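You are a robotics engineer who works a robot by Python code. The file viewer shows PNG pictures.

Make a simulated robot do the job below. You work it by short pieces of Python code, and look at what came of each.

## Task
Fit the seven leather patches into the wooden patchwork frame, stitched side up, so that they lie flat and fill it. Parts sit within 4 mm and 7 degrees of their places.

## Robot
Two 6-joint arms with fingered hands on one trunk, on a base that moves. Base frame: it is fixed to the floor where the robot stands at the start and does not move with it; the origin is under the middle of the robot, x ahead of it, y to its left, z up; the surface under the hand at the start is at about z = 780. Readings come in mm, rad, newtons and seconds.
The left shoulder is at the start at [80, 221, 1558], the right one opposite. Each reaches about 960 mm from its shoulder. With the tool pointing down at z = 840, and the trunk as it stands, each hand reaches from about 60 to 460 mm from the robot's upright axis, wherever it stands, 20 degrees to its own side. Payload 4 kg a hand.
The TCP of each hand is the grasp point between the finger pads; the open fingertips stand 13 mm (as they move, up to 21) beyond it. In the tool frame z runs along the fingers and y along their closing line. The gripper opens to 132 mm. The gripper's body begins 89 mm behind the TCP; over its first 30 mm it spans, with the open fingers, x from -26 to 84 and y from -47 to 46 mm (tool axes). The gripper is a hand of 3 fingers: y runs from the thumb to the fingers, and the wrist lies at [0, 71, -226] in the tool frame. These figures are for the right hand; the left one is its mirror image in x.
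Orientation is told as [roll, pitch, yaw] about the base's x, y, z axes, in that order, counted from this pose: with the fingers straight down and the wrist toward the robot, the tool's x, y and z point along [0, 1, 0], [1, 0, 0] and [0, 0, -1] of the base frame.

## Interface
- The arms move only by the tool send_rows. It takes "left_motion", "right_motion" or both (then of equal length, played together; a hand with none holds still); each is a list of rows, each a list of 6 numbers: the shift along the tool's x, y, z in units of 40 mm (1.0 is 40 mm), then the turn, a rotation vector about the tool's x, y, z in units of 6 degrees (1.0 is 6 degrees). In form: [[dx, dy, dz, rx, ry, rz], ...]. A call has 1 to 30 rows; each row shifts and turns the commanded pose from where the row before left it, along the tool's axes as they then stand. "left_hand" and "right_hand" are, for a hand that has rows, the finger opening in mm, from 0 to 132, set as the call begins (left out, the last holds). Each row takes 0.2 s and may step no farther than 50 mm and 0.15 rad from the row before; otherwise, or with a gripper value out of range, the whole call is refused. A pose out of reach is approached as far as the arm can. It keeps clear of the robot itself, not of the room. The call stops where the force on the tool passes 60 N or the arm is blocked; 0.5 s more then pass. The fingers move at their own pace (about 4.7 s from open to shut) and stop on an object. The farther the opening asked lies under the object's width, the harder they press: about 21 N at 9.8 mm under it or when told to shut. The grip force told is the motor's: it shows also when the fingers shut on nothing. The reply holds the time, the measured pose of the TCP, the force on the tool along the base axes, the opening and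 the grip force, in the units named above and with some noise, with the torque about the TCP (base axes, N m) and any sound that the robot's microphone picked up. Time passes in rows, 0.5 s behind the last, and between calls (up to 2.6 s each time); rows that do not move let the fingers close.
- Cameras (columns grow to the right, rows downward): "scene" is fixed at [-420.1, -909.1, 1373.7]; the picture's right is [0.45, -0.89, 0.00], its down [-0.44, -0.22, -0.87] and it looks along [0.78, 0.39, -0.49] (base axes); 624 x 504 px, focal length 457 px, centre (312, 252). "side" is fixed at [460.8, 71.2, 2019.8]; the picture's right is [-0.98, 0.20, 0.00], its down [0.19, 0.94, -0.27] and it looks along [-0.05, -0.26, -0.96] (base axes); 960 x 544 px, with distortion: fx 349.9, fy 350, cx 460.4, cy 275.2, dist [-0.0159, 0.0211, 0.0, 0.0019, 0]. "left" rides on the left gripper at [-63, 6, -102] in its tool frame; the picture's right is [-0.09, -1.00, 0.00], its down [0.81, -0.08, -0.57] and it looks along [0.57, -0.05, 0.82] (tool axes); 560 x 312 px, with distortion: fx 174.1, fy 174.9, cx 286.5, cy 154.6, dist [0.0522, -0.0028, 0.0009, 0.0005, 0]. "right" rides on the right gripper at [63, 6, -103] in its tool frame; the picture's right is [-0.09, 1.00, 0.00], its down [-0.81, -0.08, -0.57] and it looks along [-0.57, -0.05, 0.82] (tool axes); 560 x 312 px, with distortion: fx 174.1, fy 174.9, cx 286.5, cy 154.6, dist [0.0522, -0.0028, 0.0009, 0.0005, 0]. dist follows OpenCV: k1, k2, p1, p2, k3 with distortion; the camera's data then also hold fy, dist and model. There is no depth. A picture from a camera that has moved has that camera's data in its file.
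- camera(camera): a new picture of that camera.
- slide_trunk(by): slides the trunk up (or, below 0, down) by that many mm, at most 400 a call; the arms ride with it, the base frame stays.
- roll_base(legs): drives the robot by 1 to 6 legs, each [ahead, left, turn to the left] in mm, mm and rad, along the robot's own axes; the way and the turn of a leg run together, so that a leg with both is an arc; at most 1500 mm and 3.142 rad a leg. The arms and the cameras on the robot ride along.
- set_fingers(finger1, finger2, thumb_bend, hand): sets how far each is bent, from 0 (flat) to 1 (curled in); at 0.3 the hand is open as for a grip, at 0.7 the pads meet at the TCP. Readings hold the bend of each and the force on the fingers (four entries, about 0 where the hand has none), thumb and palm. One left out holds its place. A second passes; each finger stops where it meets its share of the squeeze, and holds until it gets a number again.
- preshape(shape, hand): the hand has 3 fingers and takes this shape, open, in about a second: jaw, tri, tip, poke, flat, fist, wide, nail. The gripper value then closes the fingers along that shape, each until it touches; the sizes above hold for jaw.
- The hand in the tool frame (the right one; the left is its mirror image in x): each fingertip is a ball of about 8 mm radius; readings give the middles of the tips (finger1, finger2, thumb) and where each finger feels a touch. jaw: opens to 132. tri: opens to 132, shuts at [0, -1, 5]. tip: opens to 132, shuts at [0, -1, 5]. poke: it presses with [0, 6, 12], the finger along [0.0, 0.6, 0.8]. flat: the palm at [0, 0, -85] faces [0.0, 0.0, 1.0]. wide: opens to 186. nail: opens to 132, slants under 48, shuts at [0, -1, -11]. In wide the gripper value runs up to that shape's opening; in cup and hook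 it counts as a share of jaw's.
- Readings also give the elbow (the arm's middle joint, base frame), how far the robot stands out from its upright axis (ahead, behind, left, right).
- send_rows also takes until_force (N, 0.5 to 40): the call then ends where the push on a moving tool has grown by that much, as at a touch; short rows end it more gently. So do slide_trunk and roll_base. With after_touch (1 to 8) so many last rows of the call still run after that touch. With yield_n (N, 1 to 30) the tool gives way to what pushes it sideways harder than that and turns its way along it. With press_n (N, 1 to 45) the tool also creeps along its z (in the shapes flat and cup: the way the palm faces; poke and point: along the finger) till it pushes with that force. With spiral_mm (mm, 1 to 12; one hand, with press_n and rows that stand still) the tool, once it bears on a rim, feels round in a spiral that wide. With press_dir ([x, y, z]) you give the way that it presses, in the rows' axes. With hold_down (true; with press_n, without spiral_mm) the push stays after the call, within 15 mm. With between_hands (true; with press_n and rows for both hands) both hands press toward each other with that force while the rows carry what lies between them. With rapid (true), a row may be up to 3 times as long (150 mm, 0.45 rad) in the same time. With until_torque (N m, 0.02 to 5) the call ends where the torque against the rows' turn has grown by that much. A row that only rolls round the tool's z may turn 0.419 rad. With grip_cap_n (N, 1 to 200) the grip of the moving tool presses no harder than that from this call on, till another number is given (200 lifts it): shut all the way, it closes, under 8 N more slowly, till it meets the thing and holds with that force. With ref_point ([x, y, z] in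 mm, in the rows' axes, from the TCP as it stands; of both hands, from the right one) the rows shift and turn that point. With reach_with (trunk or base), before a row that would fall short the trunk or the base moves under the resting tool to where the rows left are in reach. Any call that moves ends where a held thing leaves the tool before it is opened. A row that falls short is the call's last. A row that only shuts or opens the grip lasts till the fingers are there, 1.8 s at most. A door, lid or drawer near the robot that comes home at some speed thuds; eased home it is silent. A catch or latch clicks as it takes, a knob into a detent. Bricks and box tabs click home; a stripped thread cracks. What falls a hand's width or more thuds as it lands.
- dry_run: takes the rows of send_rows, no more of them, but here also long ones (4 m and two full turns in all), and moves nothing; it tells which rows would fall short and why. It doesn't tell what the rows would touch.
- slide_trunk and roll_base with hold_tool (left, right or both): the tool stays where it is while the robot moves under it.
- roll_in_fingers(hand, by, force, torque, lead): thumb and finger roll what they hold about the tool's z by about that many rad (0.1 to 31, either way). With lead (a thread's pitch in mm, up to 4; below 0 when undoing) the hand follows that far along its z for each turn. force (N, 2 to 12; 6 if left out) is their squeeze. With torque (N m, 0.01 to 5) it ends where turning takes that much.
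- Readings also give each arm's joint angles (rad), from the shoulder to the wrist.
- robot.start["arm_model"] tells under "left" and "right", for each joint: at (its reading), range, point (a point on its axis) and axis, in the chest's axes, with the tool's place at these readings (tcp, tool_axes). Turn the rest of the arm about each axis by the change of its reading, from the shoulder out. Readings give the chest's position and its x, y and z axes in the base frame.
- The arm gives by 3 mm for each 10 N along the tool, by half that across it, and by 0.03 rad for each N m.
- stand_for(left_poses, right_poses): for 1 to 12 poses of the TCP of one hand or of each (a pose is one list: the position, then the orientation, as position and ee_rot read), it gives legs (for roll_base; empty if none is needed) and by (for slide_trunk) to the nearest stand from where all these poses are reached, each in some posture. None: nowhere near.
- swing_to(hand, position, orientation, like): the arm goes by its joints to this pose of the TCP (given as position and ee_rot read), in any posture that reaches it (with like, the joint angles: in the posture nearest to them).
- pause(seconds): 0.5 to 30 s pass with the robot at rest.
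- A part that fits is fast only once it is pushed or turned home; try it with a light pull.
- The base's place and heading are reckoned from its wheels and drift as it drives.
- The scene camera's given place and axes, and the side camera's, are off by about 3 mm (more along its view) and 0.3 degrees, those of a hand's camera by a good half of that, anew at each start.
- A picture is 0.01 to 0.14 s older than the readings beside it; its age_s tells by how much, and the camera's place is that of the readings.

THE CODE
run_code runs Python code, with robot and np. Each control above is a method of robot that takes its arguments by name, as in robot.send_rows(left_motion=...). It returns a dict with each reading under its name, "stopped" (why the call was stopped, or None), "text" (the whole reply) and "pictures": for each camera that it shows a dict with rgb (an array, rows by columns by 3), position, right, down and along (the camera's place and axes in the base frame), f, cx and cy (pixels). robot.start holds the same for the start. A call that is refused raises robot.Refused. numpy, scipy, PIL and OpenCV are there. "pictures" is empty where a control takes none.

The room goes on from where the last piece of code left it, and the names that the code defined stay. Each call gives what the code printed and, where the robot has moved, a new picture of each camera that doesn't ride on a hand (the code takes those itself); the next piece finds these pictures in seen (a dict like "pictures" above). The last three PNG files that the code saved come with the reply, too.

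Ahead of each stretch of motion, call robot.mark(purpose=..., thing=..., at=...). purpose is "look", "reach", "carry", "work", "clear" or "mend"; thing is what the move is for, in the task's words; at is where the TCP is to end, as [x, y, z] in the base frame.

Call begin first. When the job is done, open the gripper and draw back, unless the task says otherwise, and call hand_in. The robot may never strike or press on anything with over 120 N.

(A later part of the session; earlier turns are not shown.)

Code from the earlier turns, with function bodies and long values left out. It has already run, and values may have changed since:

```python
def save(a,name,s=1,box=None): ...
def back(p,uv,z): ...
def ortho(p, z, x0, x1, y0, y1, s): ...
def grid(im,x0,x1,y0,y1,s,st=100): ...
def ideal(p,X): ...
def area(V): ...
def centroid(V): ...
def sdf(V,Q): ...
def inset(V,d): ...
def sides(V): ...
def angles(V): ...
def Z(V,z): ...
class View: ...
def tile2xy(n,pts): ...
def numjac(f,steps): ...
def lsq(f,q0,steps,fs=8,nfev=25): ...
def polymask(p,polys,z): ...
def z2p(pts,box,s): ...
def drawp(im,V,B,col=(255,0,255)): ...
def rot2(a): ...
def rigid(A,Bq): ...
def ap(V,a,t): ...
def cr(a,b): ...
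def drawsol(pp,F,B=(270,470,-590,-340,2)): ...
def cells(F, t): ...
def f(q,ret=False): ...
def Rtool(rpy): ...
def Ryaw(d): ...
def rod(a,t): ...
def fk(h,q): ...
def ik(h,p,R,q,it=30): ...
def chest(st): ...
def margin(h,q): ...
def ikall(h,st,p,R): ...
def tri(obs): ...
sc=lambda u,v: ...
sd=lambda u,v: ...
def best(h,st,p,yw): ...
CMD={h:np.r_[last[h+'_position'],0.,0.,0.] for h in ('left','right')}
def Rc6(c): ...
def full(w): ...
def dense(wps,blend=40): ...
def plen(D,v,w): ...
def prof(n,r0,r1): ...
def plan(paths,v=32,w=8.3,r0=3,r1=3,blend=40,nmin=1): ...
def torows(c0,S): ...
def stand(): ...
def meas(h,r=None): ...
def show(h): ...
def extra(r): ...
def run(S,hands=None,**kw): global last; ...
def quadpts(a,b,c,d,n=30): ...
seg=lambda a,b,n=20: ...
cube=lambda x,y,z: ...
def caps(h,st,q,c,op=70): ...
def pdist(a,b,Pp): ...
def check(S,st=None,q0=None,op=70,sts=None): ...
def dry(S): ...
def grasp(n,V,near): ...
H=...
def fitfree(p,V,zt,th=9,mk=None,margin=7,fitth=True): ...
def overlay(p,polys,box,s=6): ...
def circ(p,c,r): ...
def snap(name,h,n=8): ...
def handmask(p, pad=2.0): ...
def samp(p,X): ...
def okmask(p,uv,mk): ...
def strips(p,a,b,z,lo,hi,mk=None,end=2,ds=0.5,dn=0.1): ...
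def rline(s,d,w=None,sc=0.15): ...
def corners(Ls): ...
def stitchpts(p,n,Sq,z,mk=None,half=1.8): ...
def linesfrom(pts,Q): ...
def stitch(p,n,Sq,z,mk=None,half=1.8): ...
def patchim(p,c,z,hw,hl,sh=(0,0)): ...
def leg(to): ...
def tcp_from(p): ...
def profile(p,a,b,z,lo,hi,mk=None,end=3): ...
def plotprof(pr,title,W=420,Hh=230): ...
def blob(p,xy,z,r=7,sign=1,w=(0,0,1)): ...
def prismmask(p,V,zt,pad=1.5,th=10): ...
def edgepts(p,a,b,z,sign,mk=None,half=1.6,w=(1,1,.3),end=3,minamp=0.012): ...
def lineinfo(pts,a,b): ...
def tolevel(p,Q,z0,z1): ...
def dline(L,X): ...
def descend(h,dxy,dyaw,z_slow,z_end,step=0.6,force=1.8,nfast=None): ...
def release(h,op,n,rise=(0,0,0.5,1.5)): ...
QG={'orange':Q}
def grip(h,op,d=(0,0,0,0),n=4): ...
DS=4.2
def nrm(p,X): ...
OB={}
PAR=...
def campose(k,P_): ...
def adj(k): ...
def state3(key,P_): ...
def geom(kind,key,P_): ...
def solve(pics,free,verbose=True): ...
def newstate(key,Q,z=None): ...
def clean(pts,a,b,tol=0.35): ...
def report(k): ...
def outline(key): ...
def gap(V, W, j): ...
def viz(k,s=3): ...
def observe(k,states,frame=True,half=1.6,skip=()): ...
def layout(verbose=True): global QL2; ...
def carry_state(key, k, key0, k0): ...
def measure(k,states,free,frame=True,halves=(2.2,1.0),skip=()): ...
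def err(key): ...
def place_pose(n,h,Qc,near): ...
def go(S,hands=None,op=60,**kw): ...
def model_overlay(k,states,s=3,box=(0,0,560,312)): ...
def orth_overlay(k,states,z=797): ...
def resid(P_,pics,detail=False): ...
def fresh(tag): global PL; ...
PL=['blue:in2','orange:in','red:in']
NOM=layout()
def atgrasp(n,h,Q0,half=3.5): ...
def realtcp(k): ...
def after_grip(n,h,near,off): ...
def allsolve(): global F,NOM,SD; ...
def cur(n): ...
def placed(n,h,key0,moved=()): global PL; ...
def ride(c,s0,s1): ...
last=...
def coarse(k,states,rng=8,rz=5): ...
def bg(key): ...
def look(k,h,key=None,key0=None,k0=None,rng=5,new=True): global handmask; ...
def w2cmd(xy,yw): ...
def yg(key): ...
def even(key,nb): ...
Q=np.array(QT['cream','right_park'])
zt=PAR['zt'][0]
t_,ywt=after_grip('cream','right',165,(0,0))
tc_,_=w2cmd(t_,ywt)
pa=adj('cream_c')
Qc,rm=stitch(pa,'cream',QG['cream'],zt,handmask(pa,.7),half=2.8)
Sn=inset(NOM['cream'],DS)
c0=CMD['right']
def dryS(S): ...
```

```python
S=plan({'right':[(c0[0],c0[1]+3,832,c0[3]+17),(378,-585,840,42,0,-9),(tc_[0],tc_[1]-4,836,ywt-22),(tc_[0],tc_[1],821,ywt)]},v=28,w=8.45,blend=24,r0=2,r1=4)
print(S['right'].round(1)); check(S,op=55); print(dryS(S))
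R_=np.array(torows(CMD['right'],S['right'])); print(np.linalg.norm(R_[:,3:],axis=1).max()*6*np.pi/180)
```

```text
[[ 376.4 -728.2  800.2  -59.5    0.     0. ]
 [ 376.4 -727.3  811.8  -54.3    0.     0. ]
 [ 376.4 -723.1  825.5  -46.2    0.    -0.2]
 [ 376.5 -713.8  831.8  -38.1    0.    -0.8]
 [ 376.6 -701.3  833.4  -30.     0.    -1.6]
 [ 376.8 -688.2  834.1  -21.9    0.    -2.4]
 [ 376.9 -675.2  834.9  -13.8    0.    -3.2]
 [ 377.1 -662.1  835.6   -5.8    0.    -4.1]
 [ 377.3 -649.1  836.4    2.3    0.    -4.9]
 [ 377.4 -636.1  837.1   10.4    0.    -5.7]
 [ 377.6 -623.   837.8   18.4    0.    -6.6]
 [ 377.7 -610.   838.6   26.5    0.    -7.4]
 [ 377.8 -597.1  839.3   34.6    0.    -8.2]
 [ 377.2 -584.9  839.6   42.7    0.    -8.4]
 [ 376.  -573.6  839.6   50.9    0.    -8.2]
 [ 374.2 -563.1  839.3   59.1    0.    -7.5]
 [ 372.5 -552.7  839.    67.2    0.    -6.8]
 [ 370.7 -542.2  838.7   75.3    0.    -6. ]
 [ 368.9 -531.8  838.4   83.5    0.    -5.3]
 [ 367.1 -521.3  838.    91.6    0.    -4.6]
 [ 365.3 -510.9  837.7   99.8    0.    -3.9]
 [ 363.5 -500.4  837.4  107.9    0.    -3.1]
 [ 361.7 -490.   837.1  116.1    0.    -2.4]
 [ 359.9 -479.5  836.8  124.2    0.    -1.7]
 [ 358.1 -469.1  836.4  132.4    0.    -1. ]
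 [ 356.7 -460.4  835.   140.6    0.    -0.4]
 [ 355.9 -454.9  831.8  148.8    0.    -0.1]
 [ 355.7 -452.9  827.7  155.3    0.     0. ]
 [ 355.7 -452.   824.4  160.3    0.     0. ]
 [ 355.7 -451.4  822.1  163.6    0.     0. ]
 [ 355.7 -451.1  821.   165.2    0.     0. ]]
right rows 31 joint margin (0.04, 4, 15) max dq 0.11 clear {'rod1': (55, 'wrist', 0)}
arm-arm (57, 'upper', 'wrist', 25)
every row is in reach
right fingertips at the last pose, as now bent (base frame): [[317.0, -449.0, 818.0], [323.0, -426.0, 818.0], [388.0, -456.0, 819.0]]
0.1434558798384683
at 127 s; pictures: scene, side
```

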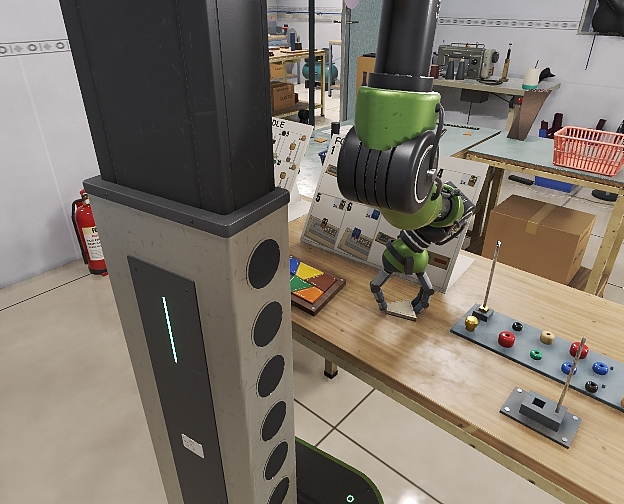

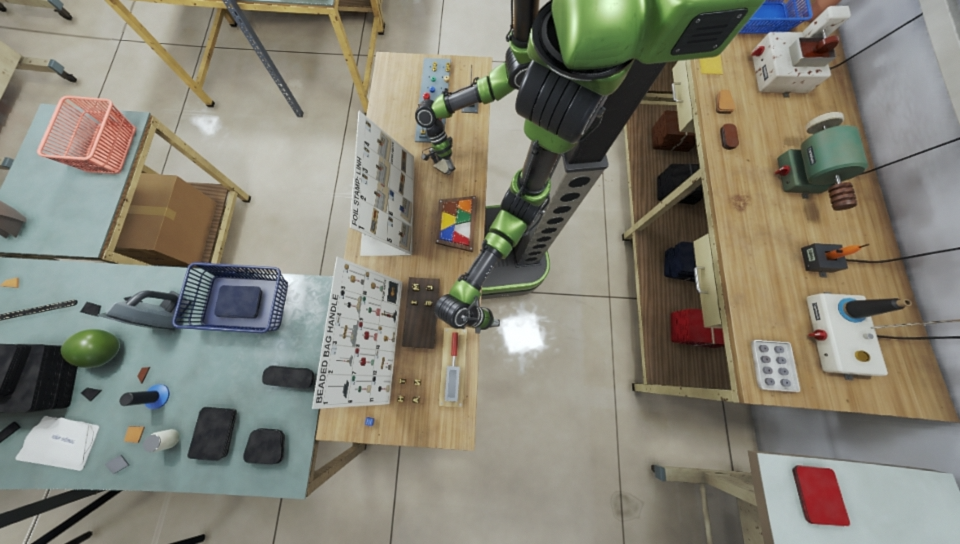

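```python
S=plan({'right':[(c0[0],c0[1]+3,832,c0[3]+17),(378,-585,840,42,0,-10),(tc_[0],tc_[1]-4,836,ywt-22),(tc_[0],tc_[1],821,ywt)]},v=28,w=8.6,blend=24,r0=2,r1=4)
R_=np.array(torows(CMD['right'],S['right'])); mx=np.linalg.norm(R_[:,3:],axis=1).max()*6*np.pi/180; print(len(R_),mx)
if len(R_)<=30 and mx<0.1498:
    robot.mark(purpose='carry',thing='cream leather patch',at=[float(t_[0]),float(t_[1]),812.5])
    r=go(S,op=55)
```

```text
30 0.14895500025174904
right rows 30 joint margin (0.05, 4, 14) max dq 0.11 clear {'rod1': (55, 'wrist', 0)}
arm-arm (57, 'upper', 'wrist', 24)
right t 133.3 stop None cmd [ 355.7 -451.1  821.   165.2    0.     0. ] meas [ 353.1  -446.6   822.1   165.13   -0.21    0.11] F [0.8, -0.6, -0.2] open 53.0 gf 8.2 [3.7, 3.8, 0.0, 0.0, 6.7, 0.1] tips [[11.7, 35.5, 5.4], [-12.1, 34.9, 5.0], [-0.6, -35.0, 4.4]] q [-1.34, -0.002, 0.0, 1.281, -0.724, -1.314, -1.422]
at 133 s; pictures: scene, side
```

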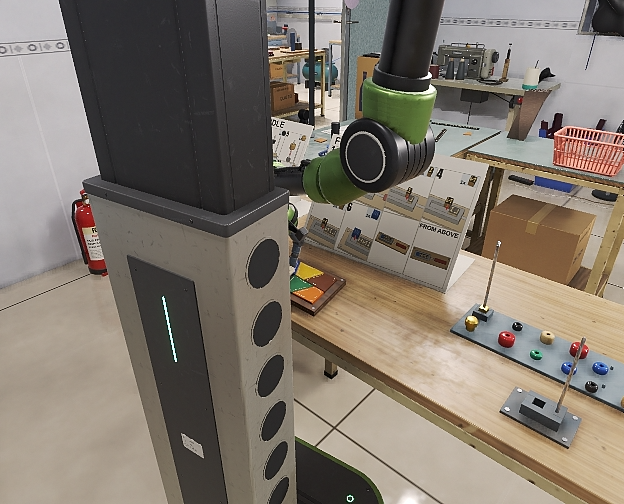

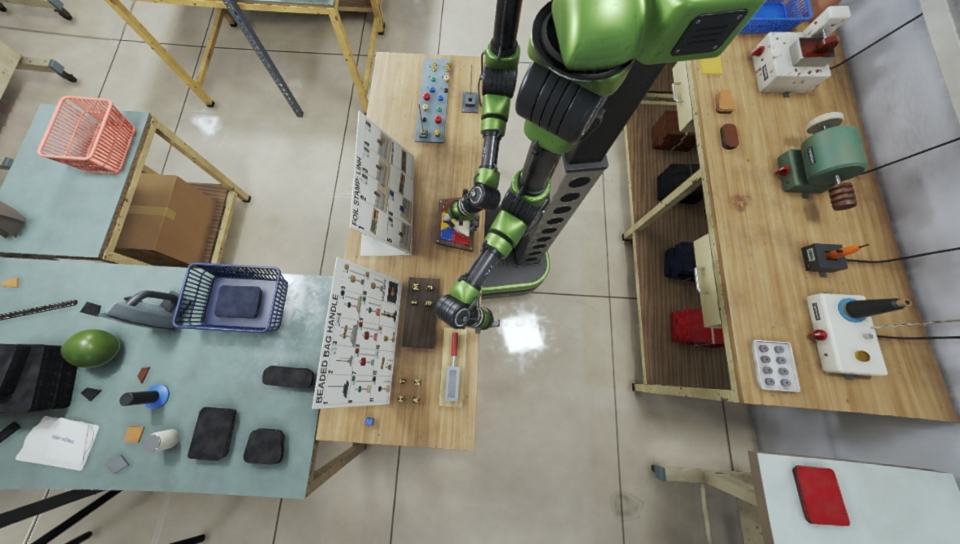

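```python
look('cream_p','right','cream:h1','cream:h0','cream_c',rng=6); allsolve(); err('cream:h1'); print(PAR['cream:h1'].round(2), realtcp('cream_p'))
LASTK='cream_p'; NB=[(0,'wall',0),(1,'green',3),(2,'blue',0),(3,'red',1)]; x=even('cream:h1',NB); save(viz('cream_p'),'o.png')
```

```text
[ 355.4127471  -446.35514828  822.44197545]
coarse [ 0.85 -0.83 -0.35]
cream_p [ 0.91 -0.88 -0.52  0.1   0.04 -0.15] cream:h10:0.01/0.11 | cream:h11:-0.00/0.11 | cream:h12:-0.07/0.20 | cream:h13:-0.01/0.16 | blue:in20:0.03/0.17 | blue:in21:-0.01/0.15 | blue:in23:0.00/0.18 | orange:inx3:0.00/0.07 | red:in0:0.16/0.02 | red:in2:-0.13/0.20 | red:in3:-0.02/0.19 | green:in0:-0.04/0.09 | green:in1:-0.07/0.09 | green:in2:-0.01/0.13 | green:in3:-0.01/0.08 | brown:in0:-0.04/0.08 | brown:in2:-0.09/0.07 | brown:in3:-0.12/0.12 | yellow:in0:-0.01/0.10 | yellow:in1:-0.06/0.26 | yellow:in2:0.22/0.16 | yellow:in3:0.03/0.12 | out0:0.16/0.26 | out2:-0.07/0.08 | out3:-0.12/0.13 | screw0:0.34/0.01
cream:h1 [ 353.05 -445.08 -231.56  817.88   -1.33   -0.26] to go [-1.4   1.52] 0.52
cost 816.7 9129
[191.24 112.86 150.67 113.04] [799.49] [791.7]
layout [ 0.57   0.449  0.152  0.519  0.679  0.271  0.418  0.819  0.429  0.6    0.21   0.74   0.702  0.586 -0.   ] 0.17553097705121323
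blue:in2 [ 412.85 -433.93  -12.3 ] to go [-0.61  0.88] 0.31
orange:inx [ 323.31 -535.29    2.92] to go [0.41 0.1 ] -0.02
red:in [ 364.83 -403.53  171.91] to go [-0.94  0.85] 0.45
green:in [ 336.93 -489.74  310.27] to go [0.74 0.1 ] -0.01
brown:in [ 381.11 -536.5   -89.04] to go [-0.02  0.62] 0.12
yellow:in [ 396.31 -485.54  111.91] to go [0.22 0.83] 0.17
cream:h1 [ 353.12 -445.11 -231.59  817.83   -0.88   -0.01] to go [-1.46  1.58] 0.57
[ 353.12 -445.11 -231.59  817.83   -0.88   -0.01] [ 354.55037784 -445.02455374  822.05765488]
even [-1.44  1.4   0.26] gaps now [ 3.6   3.    0.24 -0.11  0.66  0.16  1.51  1.58] then [1.68 1.39 1.5  1.4  2.43 2.03 1.31 1.66]
at 133 s; pictures: o.png
```

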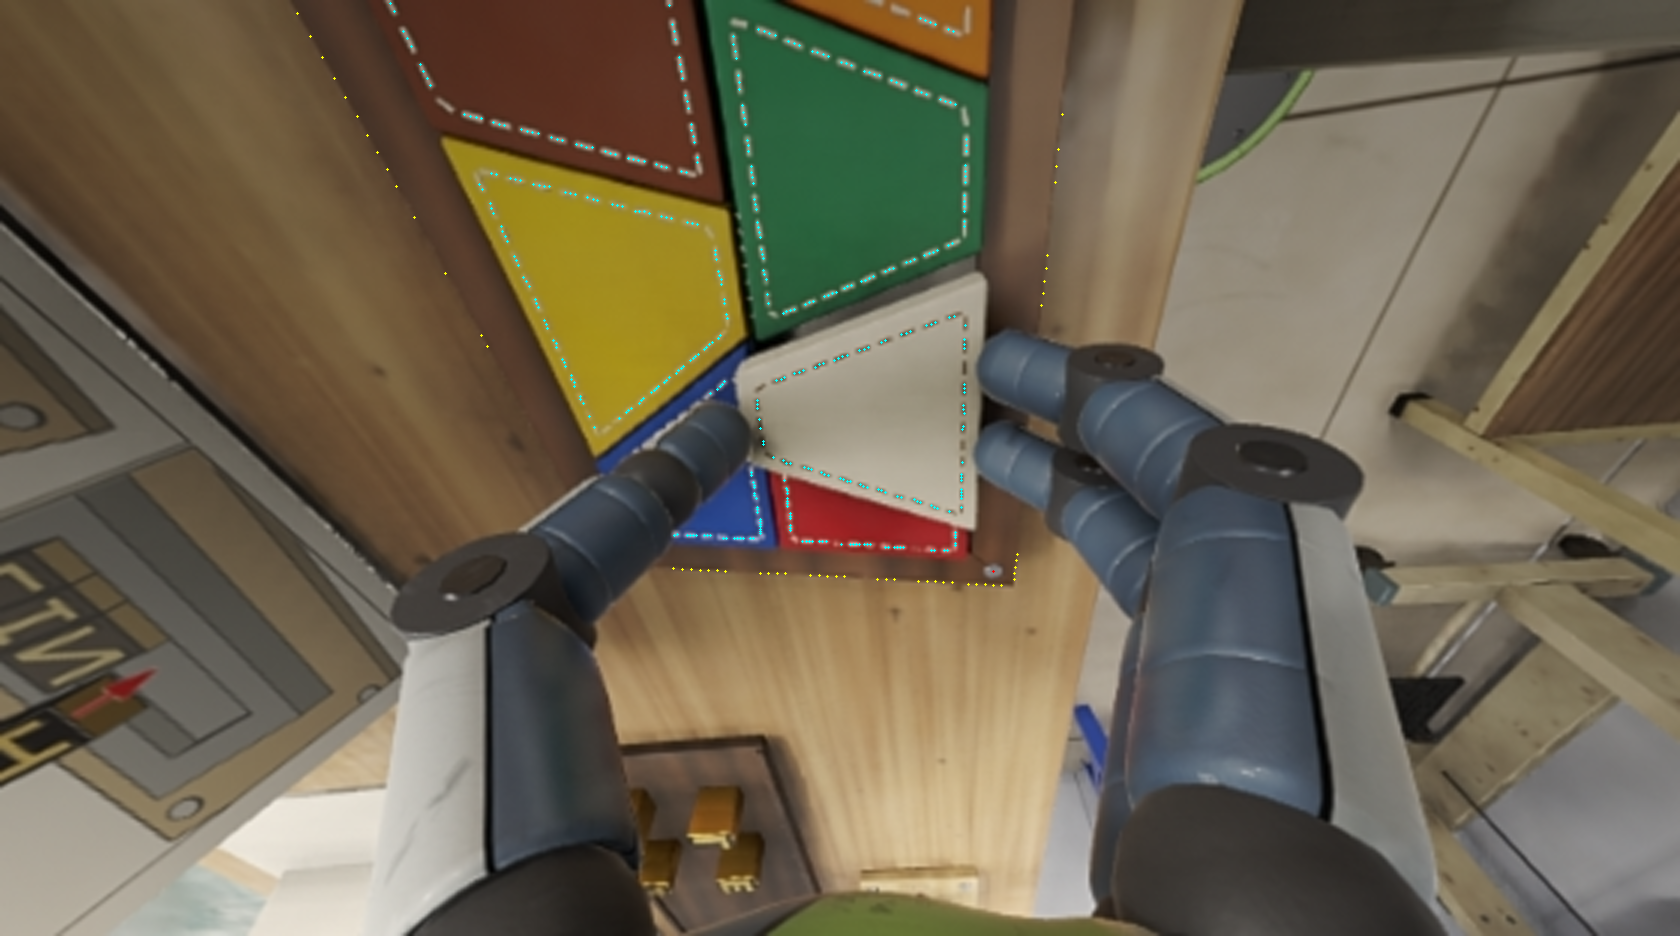

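```python
r=descend('right',np.array([-1.35,1.15]),0.25,815.4,808.0,step=0.8,nfast=3,force=1.6)
print(last.get('right_touch'))
```

```text
right t 135.9 stop stopped in row 11 (right hand): the force on the tool changed by as much as was asked; the commanded pose now lies on the row's line, as far along as the tool got cmd [ 351.9 -445.1  813.5  165.6   -0.2    0.3] meas [ 351.9  -445.1   813.5   165.64   -0.21    0.35] F [0.3, 0.7, -0.5] open 53.0 gf 8.0 [3.7, 3.6, 0.1, 0.0, 6.7, 0.0] tips [[11.7, 35.5, 5.4], [-12.1, 34.9, 5.0], [-0.3, -34.6, 3.6]] q [-1.344, 0.01, 0.0, 1.237, -0.73, -1.29, -1.407]
[[12.0, 28.8, 6.5], [-12.1, 28.8, 6.6], [0.1, -29.4, 5.5]]
at 136 s; pictures: scene, side
```

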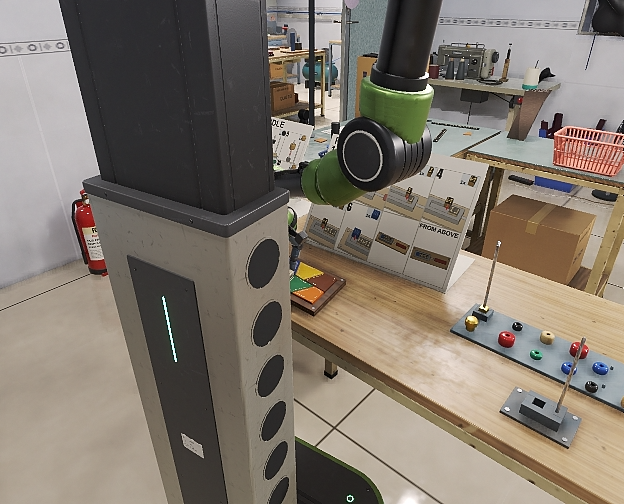

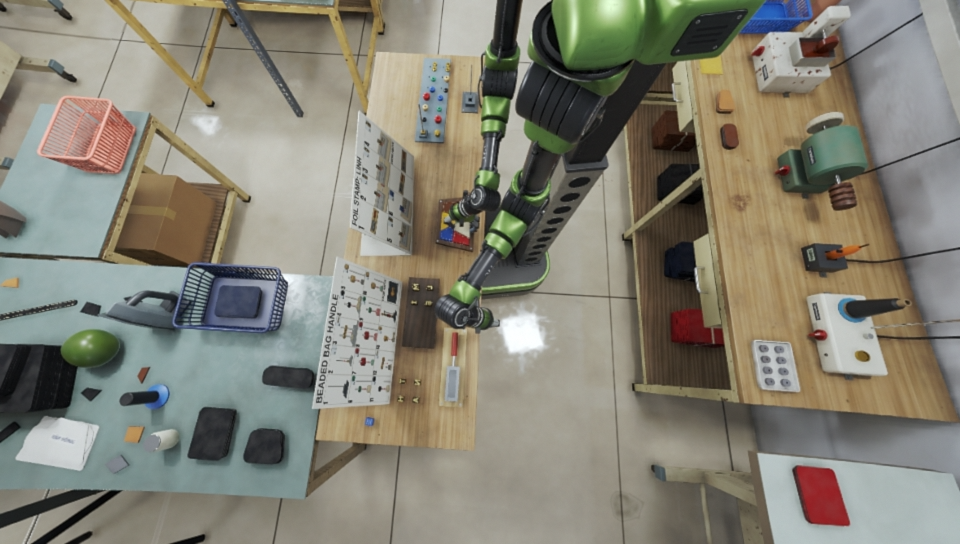

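```python
CMD['right'][2]=812.3
look('cream_t','right','cream:h2','cream:h1','cream_p',rng=4); allsolve(); err('cream:h2'); print(PAR['cream:h2'].round(2), realtcp('cream_t'))
LASTK='cream_t'; x=even('cream:h2',NB); save(viz('cream_t'),'o.png')
```

```text
[ 352.95388286 -444.4578789   813.45607787]
coarse [ 1.35 -1.33 -0.83]
cream_t [ 1.44 -1.16 -0.79 -0.15 -0.06  0.02] cream:h20:0.01/0.10 | cream:h21:-0.01/0.11 | cream:h22:0.04/0.09 | cream:h23:-0.02/0.15 | blue:in20:-0.03/0.19 | blue:in23:0.04/0.18 | red:in0:0.12/0.02 | red:in2:0.06/0.15 | red:in3:-0.06/0.17 | green:in0:-0.04/0.07 | green:in1:-0.04/0.06 | green:in2:-0.01/0.09 | green:in3:-0.03/0.09 | brown:in0:0.01/0.09 | brown:in2:-0.05/0.10 | brown:in3:-0.05/0.11 | yellow:in0:0.00/0.14 | yellow:in1:-0.08/0.16 | yellow:in2:0.12/0.14 | yellow:in3:-0.00/0.10 | out0:0.20/0.28 | out2:-0.10/0.06 | out3:-0.01/0.12 | screw0:0.18/0.07
cream:h2 [ 351.73 -443.95 -230.58  808.56   -0.53   -0.23] to go [-0.07  0.42] -0.01
cost 857.7 9630
[191.24 112.89 150.67 113.03] [799.51] [791.71]
layout [0.57  0.449 0.151 0.519 0.679 0.271 0.418 0.819 0.429 0.6   0.21  0.74  0.709 0.574 0.   ] 0.1807685137231887
blue:in2 [ 412.92 -433.99  -12.3 ] to go [-0.62  0.9 ] 0.31
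orange:inx [ 323.39 -535.33    2.92] to go [0.36 0.1 ] -0.02
red:in [ 364.88 -403.58  171.94] to go [-0.94  0.86] 0.41
green:in [ 337.   -489.79  310.29] to go [0.7  0.12] -0.02
brown:in [ 381.17 -536.54  -89.05] to go [-0.04  0.61] 0.12
yellow:in [ 396.4  -485.58  111.84] to go [0.18 0.82] 0.2
cream:h2 [ 351.79 -444.03 -230.66  808.62   -0.33   -0.21] to go [-0.08  0.46] 0.01
[ 351.79 -444.03 -230.66  808.62   -0.33   -0.21] [ 352.63051324 -443.86510984  812.64811017]
even [-0.06  0.26 -0.28] gaps now [1.61 1.71 1.09 1.27 2.26 1.95 1.4  2.01] then [1.66 1.44 1.53 1.43 2.46 2.04 1.35 1.65]
at 136 s; pictures: o.png
```

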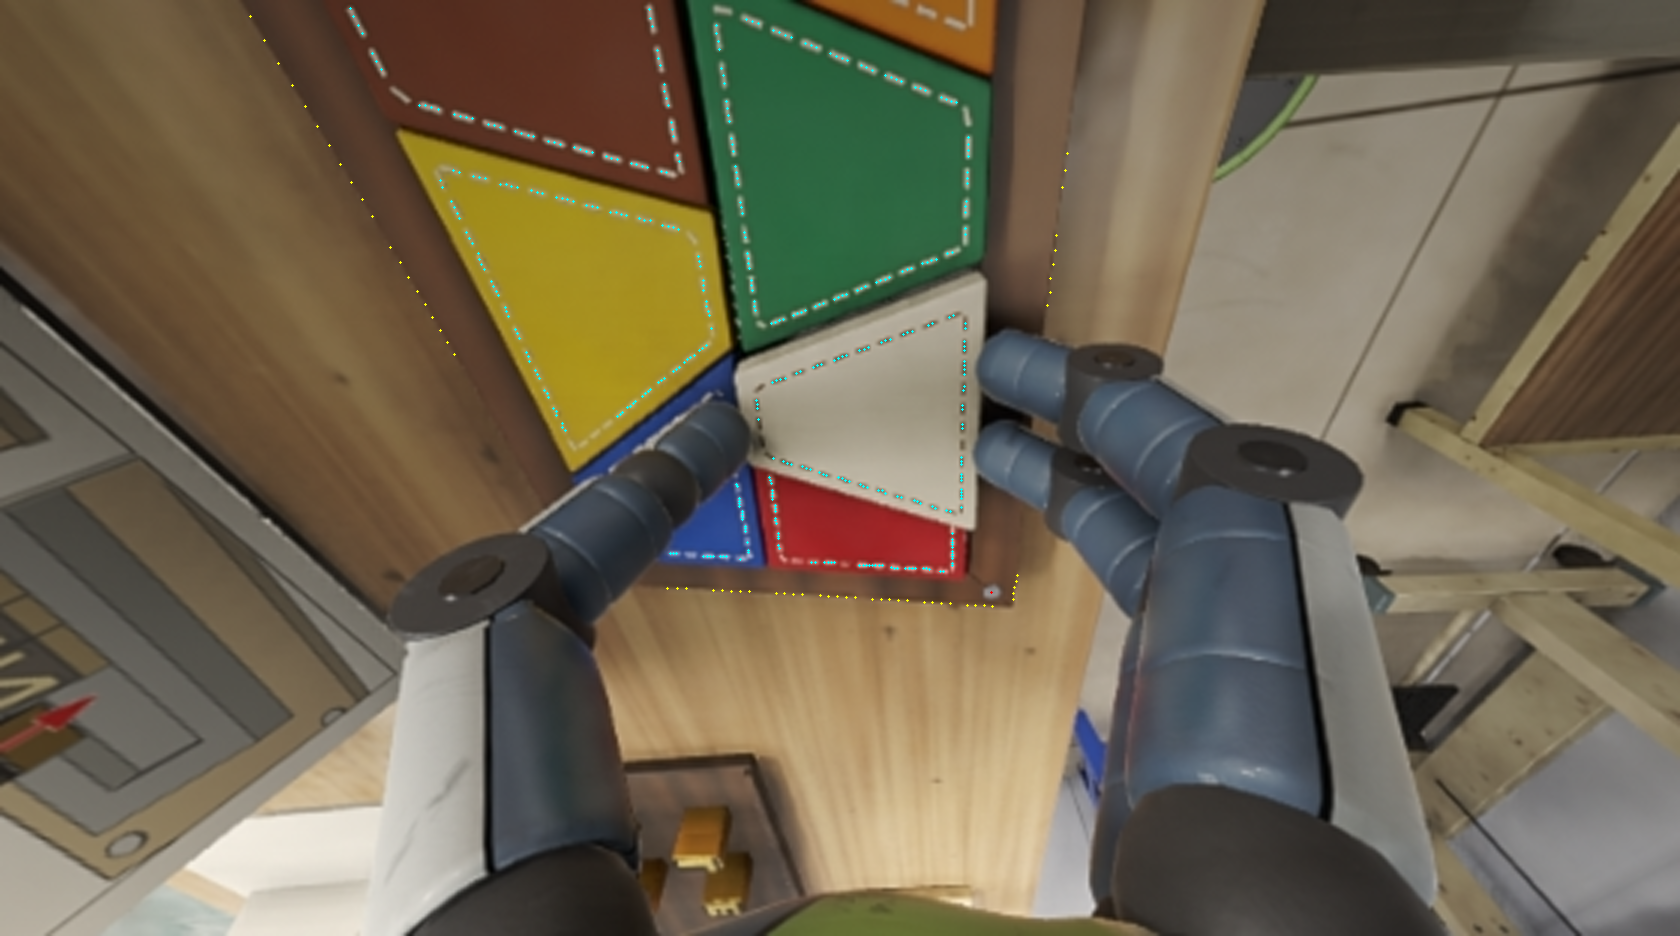

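```python
release('right',74,'cream',(0.4,0.6,1.8,5,12,19,24,26))
```

```text
right t 139.0 stop None cmd [ 354.4 -450.   838.3  165.5    0.     0. ] meas [ 352.   -446.5   838.4   165.64   -0.21    0.35] F [0.4, -0.5, -0.6] open 74.0 gf 0.0 [0.0, 0.1, 0.1, 0.0, 0.0, 0.0] tips [[12.0, 45.2, 5.1], [-12.5, 45.1, 4.8], [0.5, -46.1, 4.2]] q [-1.342, -0.021, 0.0, 1.354, -0.714, -1.353, -1.466]
at 139 s; pictures: scene, side
```

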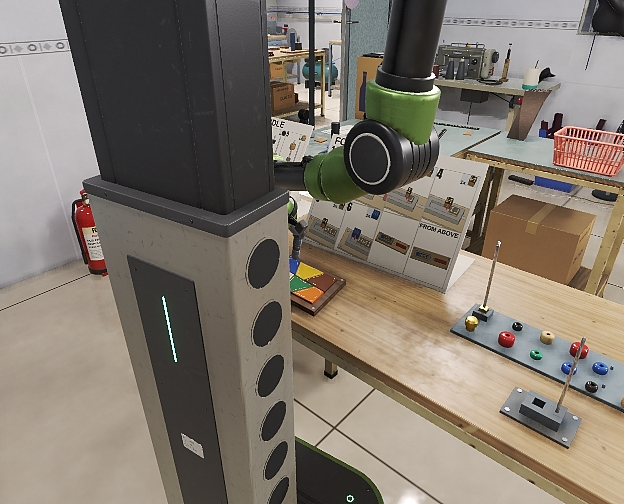

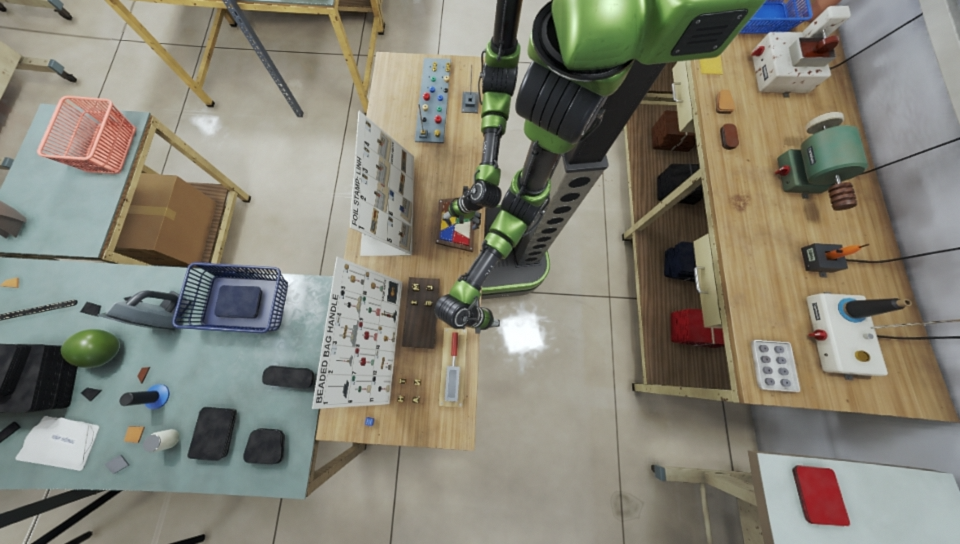

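```python
placed('cream','right','cream:h2'); allsolve()
```

```text
[ 353.25388286 -446.2578789   838.95607787]
coarse [ 1.22  0.13 -0.2 ]
cream_r [ 1.17  0.08 -0.21  0.05 -0.05  0.02] blue:in20:0.05/0.18 | blue:in21:0.04/0.08 | blue:in23:-0.02/0.20 | orange:inx0:0.05/0.07 | orange:inx3:0.01/0.09 | red:in0:0.27/0.03 | red:in1:-0.07/0.15 | red:in2:0.08/0.19 | red:in3:-0.01/0.19 | green:in0:-0.06/0.04 | green:in1:-0.04/0.07 | green:in2:-0.01/0.13 | green:in3:0.05/0.09 | brown:in0:-0.02/0.11 | brown:in2:-0.01/0.09 | brown:in3:-0.03/0.11 | yellow:in0:0.08/0.13 | yellow:in1:0.03/0.14 | yellow:in2:0.06/0.17 | yellow:in3:-0.05/0.12 | cream:chk0:-0.00/0.03 | cream:chk1:0.02/0.14 | cream:chk2:-0.09/0.32 | cream:chk3:0.02/0.15 | out2:-0.00/0.06 | out3:-0.11/0.11 | screw0:0.31/0.06
free fit [ 351.34 -444.04 -230.78  800.36   -0.49    0.33]
cream_r [ 1.09  0.14 -0.25  0.03  0.01  0.05] blue:in20:0.04/0.17 | blue:in21:0.04/0.08 | blue:in23:-0.04/0.20 | orange:inx0:0.04/0.07 | orange:inx3:0.03/0.09 | red:in0:0.26/0.03 | red:in1:-0.05/0.15 | red:in2:0.08/0.19 | red:in3:-0.05/0.19 | green:in0:-0.07/0.04 | green:in1:-0.06/0.07 | green:in2:-0.02/0.14 | green:in3:0.04/0.09 | brown:in0:-0.01/0.11 | brown:in2:-0.01/0.09 | brown:in3:-0.03/0.11 | yellow:in0:0.09/0.13 | yellow:in1:0.03/0.14 | yellow:in2:0.05/0.17 | yellow:in3:-0.05/0.12 | cream:in0:0.11/0.03 | cream:in1:0.13/0.16 | cream:in2:0.08/0.32 | cream:in3:0.18/0.15 | out2:0.01/0.06 | out3:-0.16/0.13 | screw0:0.35/0.05
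cost 915.9 10198
[191.16 112.87 150.64 113.01] [799.5] [791.68]
layout [0.57  0.449 0.151 0.519 0.68  0.271 0.419 0.819 0.429 0.6   0.21  0.74  0.685 0.574 0.   ] 0.11223430975897693
blue:in2 [ 412.98 -434.01  -12.3 ] to go [-0.61  0.87] 0.32
orange:inx [ 323.45 -535.34    2.93] to go [0.36 0.06] -0.02
red:in [ 364.93 -403.6   171.96] to go [-0.91  0.84] 0.38
green:in [ 337.07 -489.8   310.28] to go [ 0.68 -0.  ] -0.02
brown:in [ 381.22 -536.56  -89.06] to go [-0.02  0.61] 0.12
yellow:in [ 396.46 -485.6   111.77] to go [0.19 0.8 ] 0.24
cream:in [ 351.51 -443.68 -230.82] to go [0.25 0.01] 0.06
at 139 s; pictures: o.png
```

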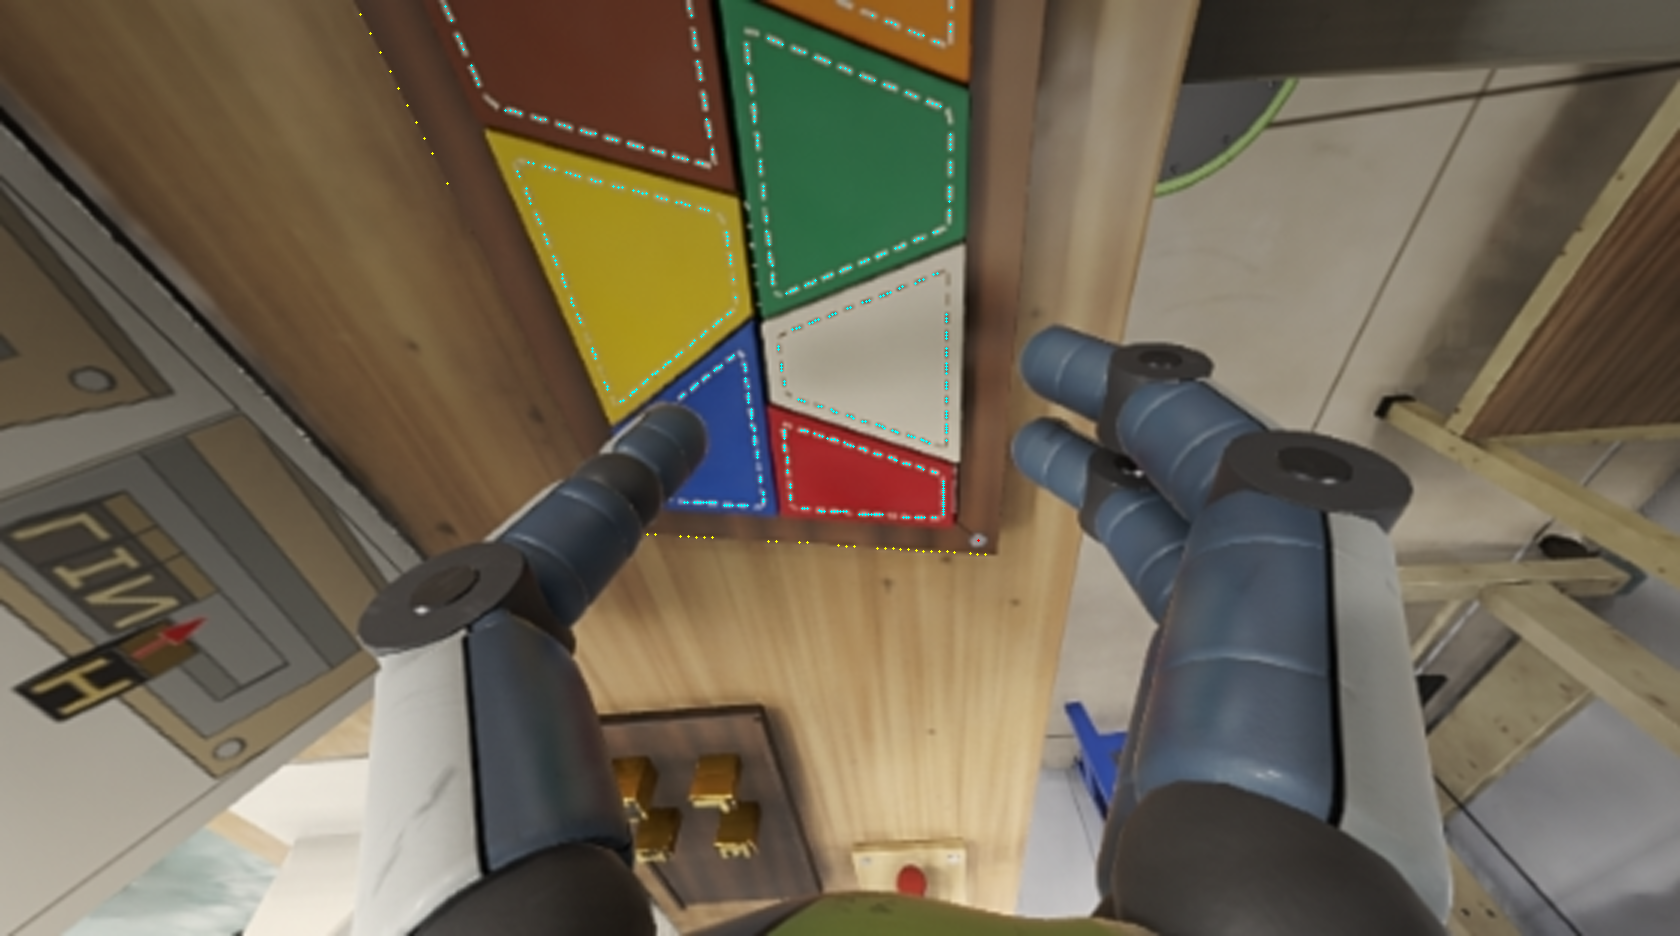

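```python
S=plan({'right':[(354,-465,870,163),(355,-610,900,150)]},v=28,w=8.3,blend=24,r0=2,r1=4)
robot.mark(purpose='clear',thing='wooden patchwork frame',at=[355.0,-610.0,900.0])
r=go(S,op=74)
```

```text
right rows 10 joint margin (0.52, 4, 4) max dq 0.09 clear {}
arm-arm (49, 'upper', 'wrist', 1)
right t 141.5 stop None cmd [ 355. -610.  900.  150.    0.    0.] meas [ 354.2  -606.6   901.5   150.12   -0.32    0.25] F [0.2, -0.3, 0.4] open 74.0 gf 0.1 [0.0, 0.0, 0.0, 0.1, 0.0, 0.0] tips [[12.0, 45.2, 5.1], [-12.5, 45.1, 4.8], [0.5, -46.1, 4.2]] q [-1.115, -0.396, 0.0, 1.871, -0.7, -1.489, -1.529]
at 142 s; pictures: scene, side
```

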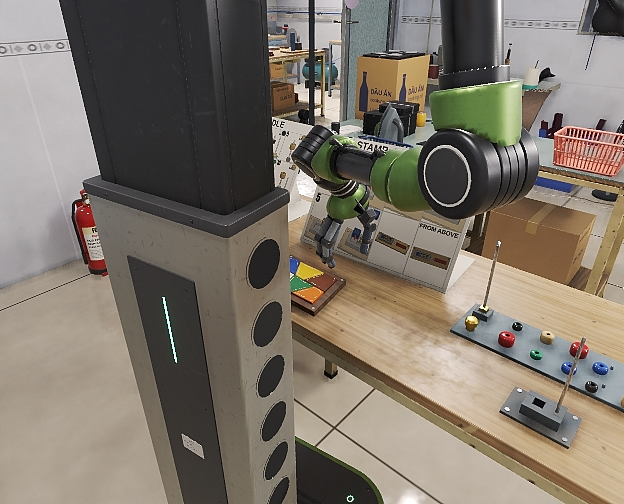

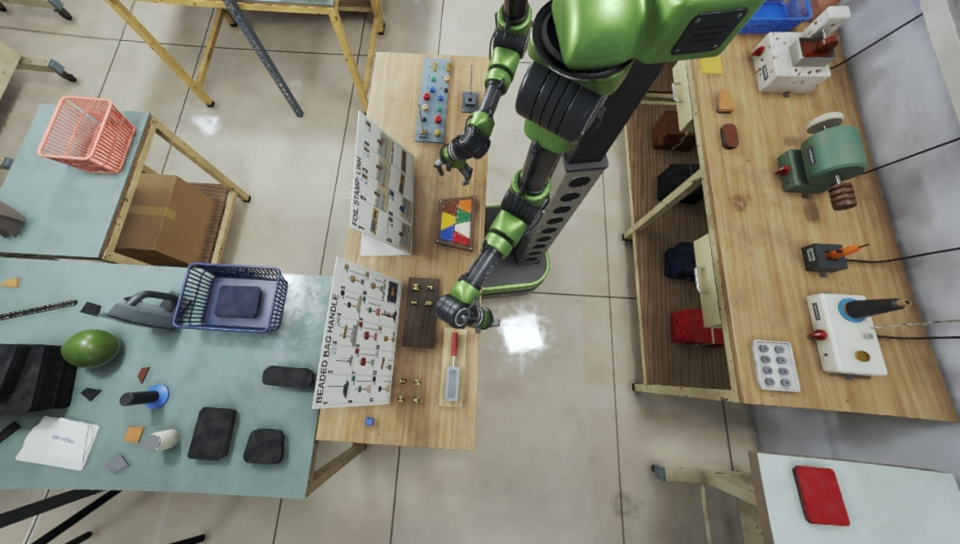

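```python
look('final','right',rng=5); allsolve()
# free height/tilt of each patch from several views
import copy
for key in PL:
    ks=[k for k in OB if any(o[1]==key for o in OB[k])]
    P0=copy.deepcopy(PAR); PAR[key]=np.r_[PAR[key],PAR['zp'],0,0]
    try:
        solve(ks,[key]); print(key,len(ks),'views: z - common top',round(PAR[key][3]-PAR['zp'][0],2),'tilt',PAR[key][4:].round(2))
    except Exception as e: print(key,e)
    for k in P0: PAR[k]=P0[k]
save(H['final']['rgb'],'o.png',7,(190,120,350,250))
a=robot.start['pictures']['side']['rgb']; b=seen['side']['rgb']
save(np.hstack([a[40:460,300:520],b[40:460,300:520]]),'side.png',3)
pl=snap('final_l','left'); save(pl['rgb'],'hands.png',3)
```

```text
[ 355.2297313  -605.71767216  900.45407632]
coarse [-1.07 -0.38  1.69]
final [ 0.15 -0.2   1.35 -0.14 -0.37  0.16] blue:in20:0.08/0.19 | blue:in21:0.03/0.14 | blue:in22:-0.05/0.14 | blue:in23:0.07/0.15 | orange:inx1:-0.08/0.14 | orange:inx2:-0.05/0.18 | orange:inx3:-0.10/0.34 | red:in0:-0.14/0.18 | red:in1:-0.07/0.14 | red:in2:-0.08/0.08 | red:in3:0.16/0.13 | green:in1:-0.34/0.06 | green:in2:-0.14/0.21 | green:in3:-0.04/0.15 | brown:in0:0.04/0.18 | brown:in1:0.01/0.15 | brown:in2:0.05/0.15 | brown:in3:-0.14/0.28 | yellow:in0:0.07/0.23 | yellow:in1:-0.03/0.13 | yellow:in2:0.03/0.18 | yellow:in3:0.03/0.14 | cream:in0:-0.12/0.15 | cream:in1:0.08/0.13 | cream:in2:0.24/0.11 | cream:in3:-0.17/0.12 | out2:0.11/0.09 | out3:0.00/0.14 | screw1:0.11/0.07 | screw2:0.12/0.12 | screw3:-0.02/0.10
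cost 1015.4 10681
[191.13 112.87 150.62 112.96] [799.5] [791.7]
layout [0.57  0.449 0.151 0.519 0.68  0.271 0.419 0.819 0.429 0.6   0.21  0.74  0.692 0.558 0.   ] 0.10904377226090138
blue:in2 [ 412.97 -434.01  -12.31] to go [-0.61  0.87] 0.32
orange:inx [ 323.45 -535.31    2.88] to go [0.36 0.04] 0.0
red:in [ 364.94 -403.6   171.94] to go [-0.93  0.84] 0.38
green:in [ 337.07 -489.78  310.27] to go [ 0.67 -0.01] -0.04
brown:in [ 381.21 -536.55  -89.08] to go [-0.01  0.59] 0.13
yellow:in [ 396.45 -485.59  111.71] to go [0.19 0.79] 0.28
cream:in [ 351.57 -443.74 -230.76] to go [0.2  0.08] 0.01
cost 629.2 6295
blue:in2 13 views: z - common top 0.02 tilt [-0.16  0.01]
cost 522.0 5294
orange:inx 11 views: z - common top 0.01 tilt [ 0.11 -0.26]
cost 575.2 5671
red:in 11 views: z - common top -0.01 tilt [-0.   -0.25]
cost 561.1 5793
green:in 12 views: z - common top 0.02 tilt [-0.12 -0.05]
cost 471.7 4724
brown:in 9 views: z - common top -0.04 tilt [-0. -0.]
cost 312.8 2815
yellow:in 5 views: z - common top 0.09 tilt [-0.05 -0.15]
cost 161.4 1191
cream:in 2 views: z - common top -0.32 tilt [-1.46  0.2 ]
at 142 s; pictures: o.png, side.png, hands.png
```

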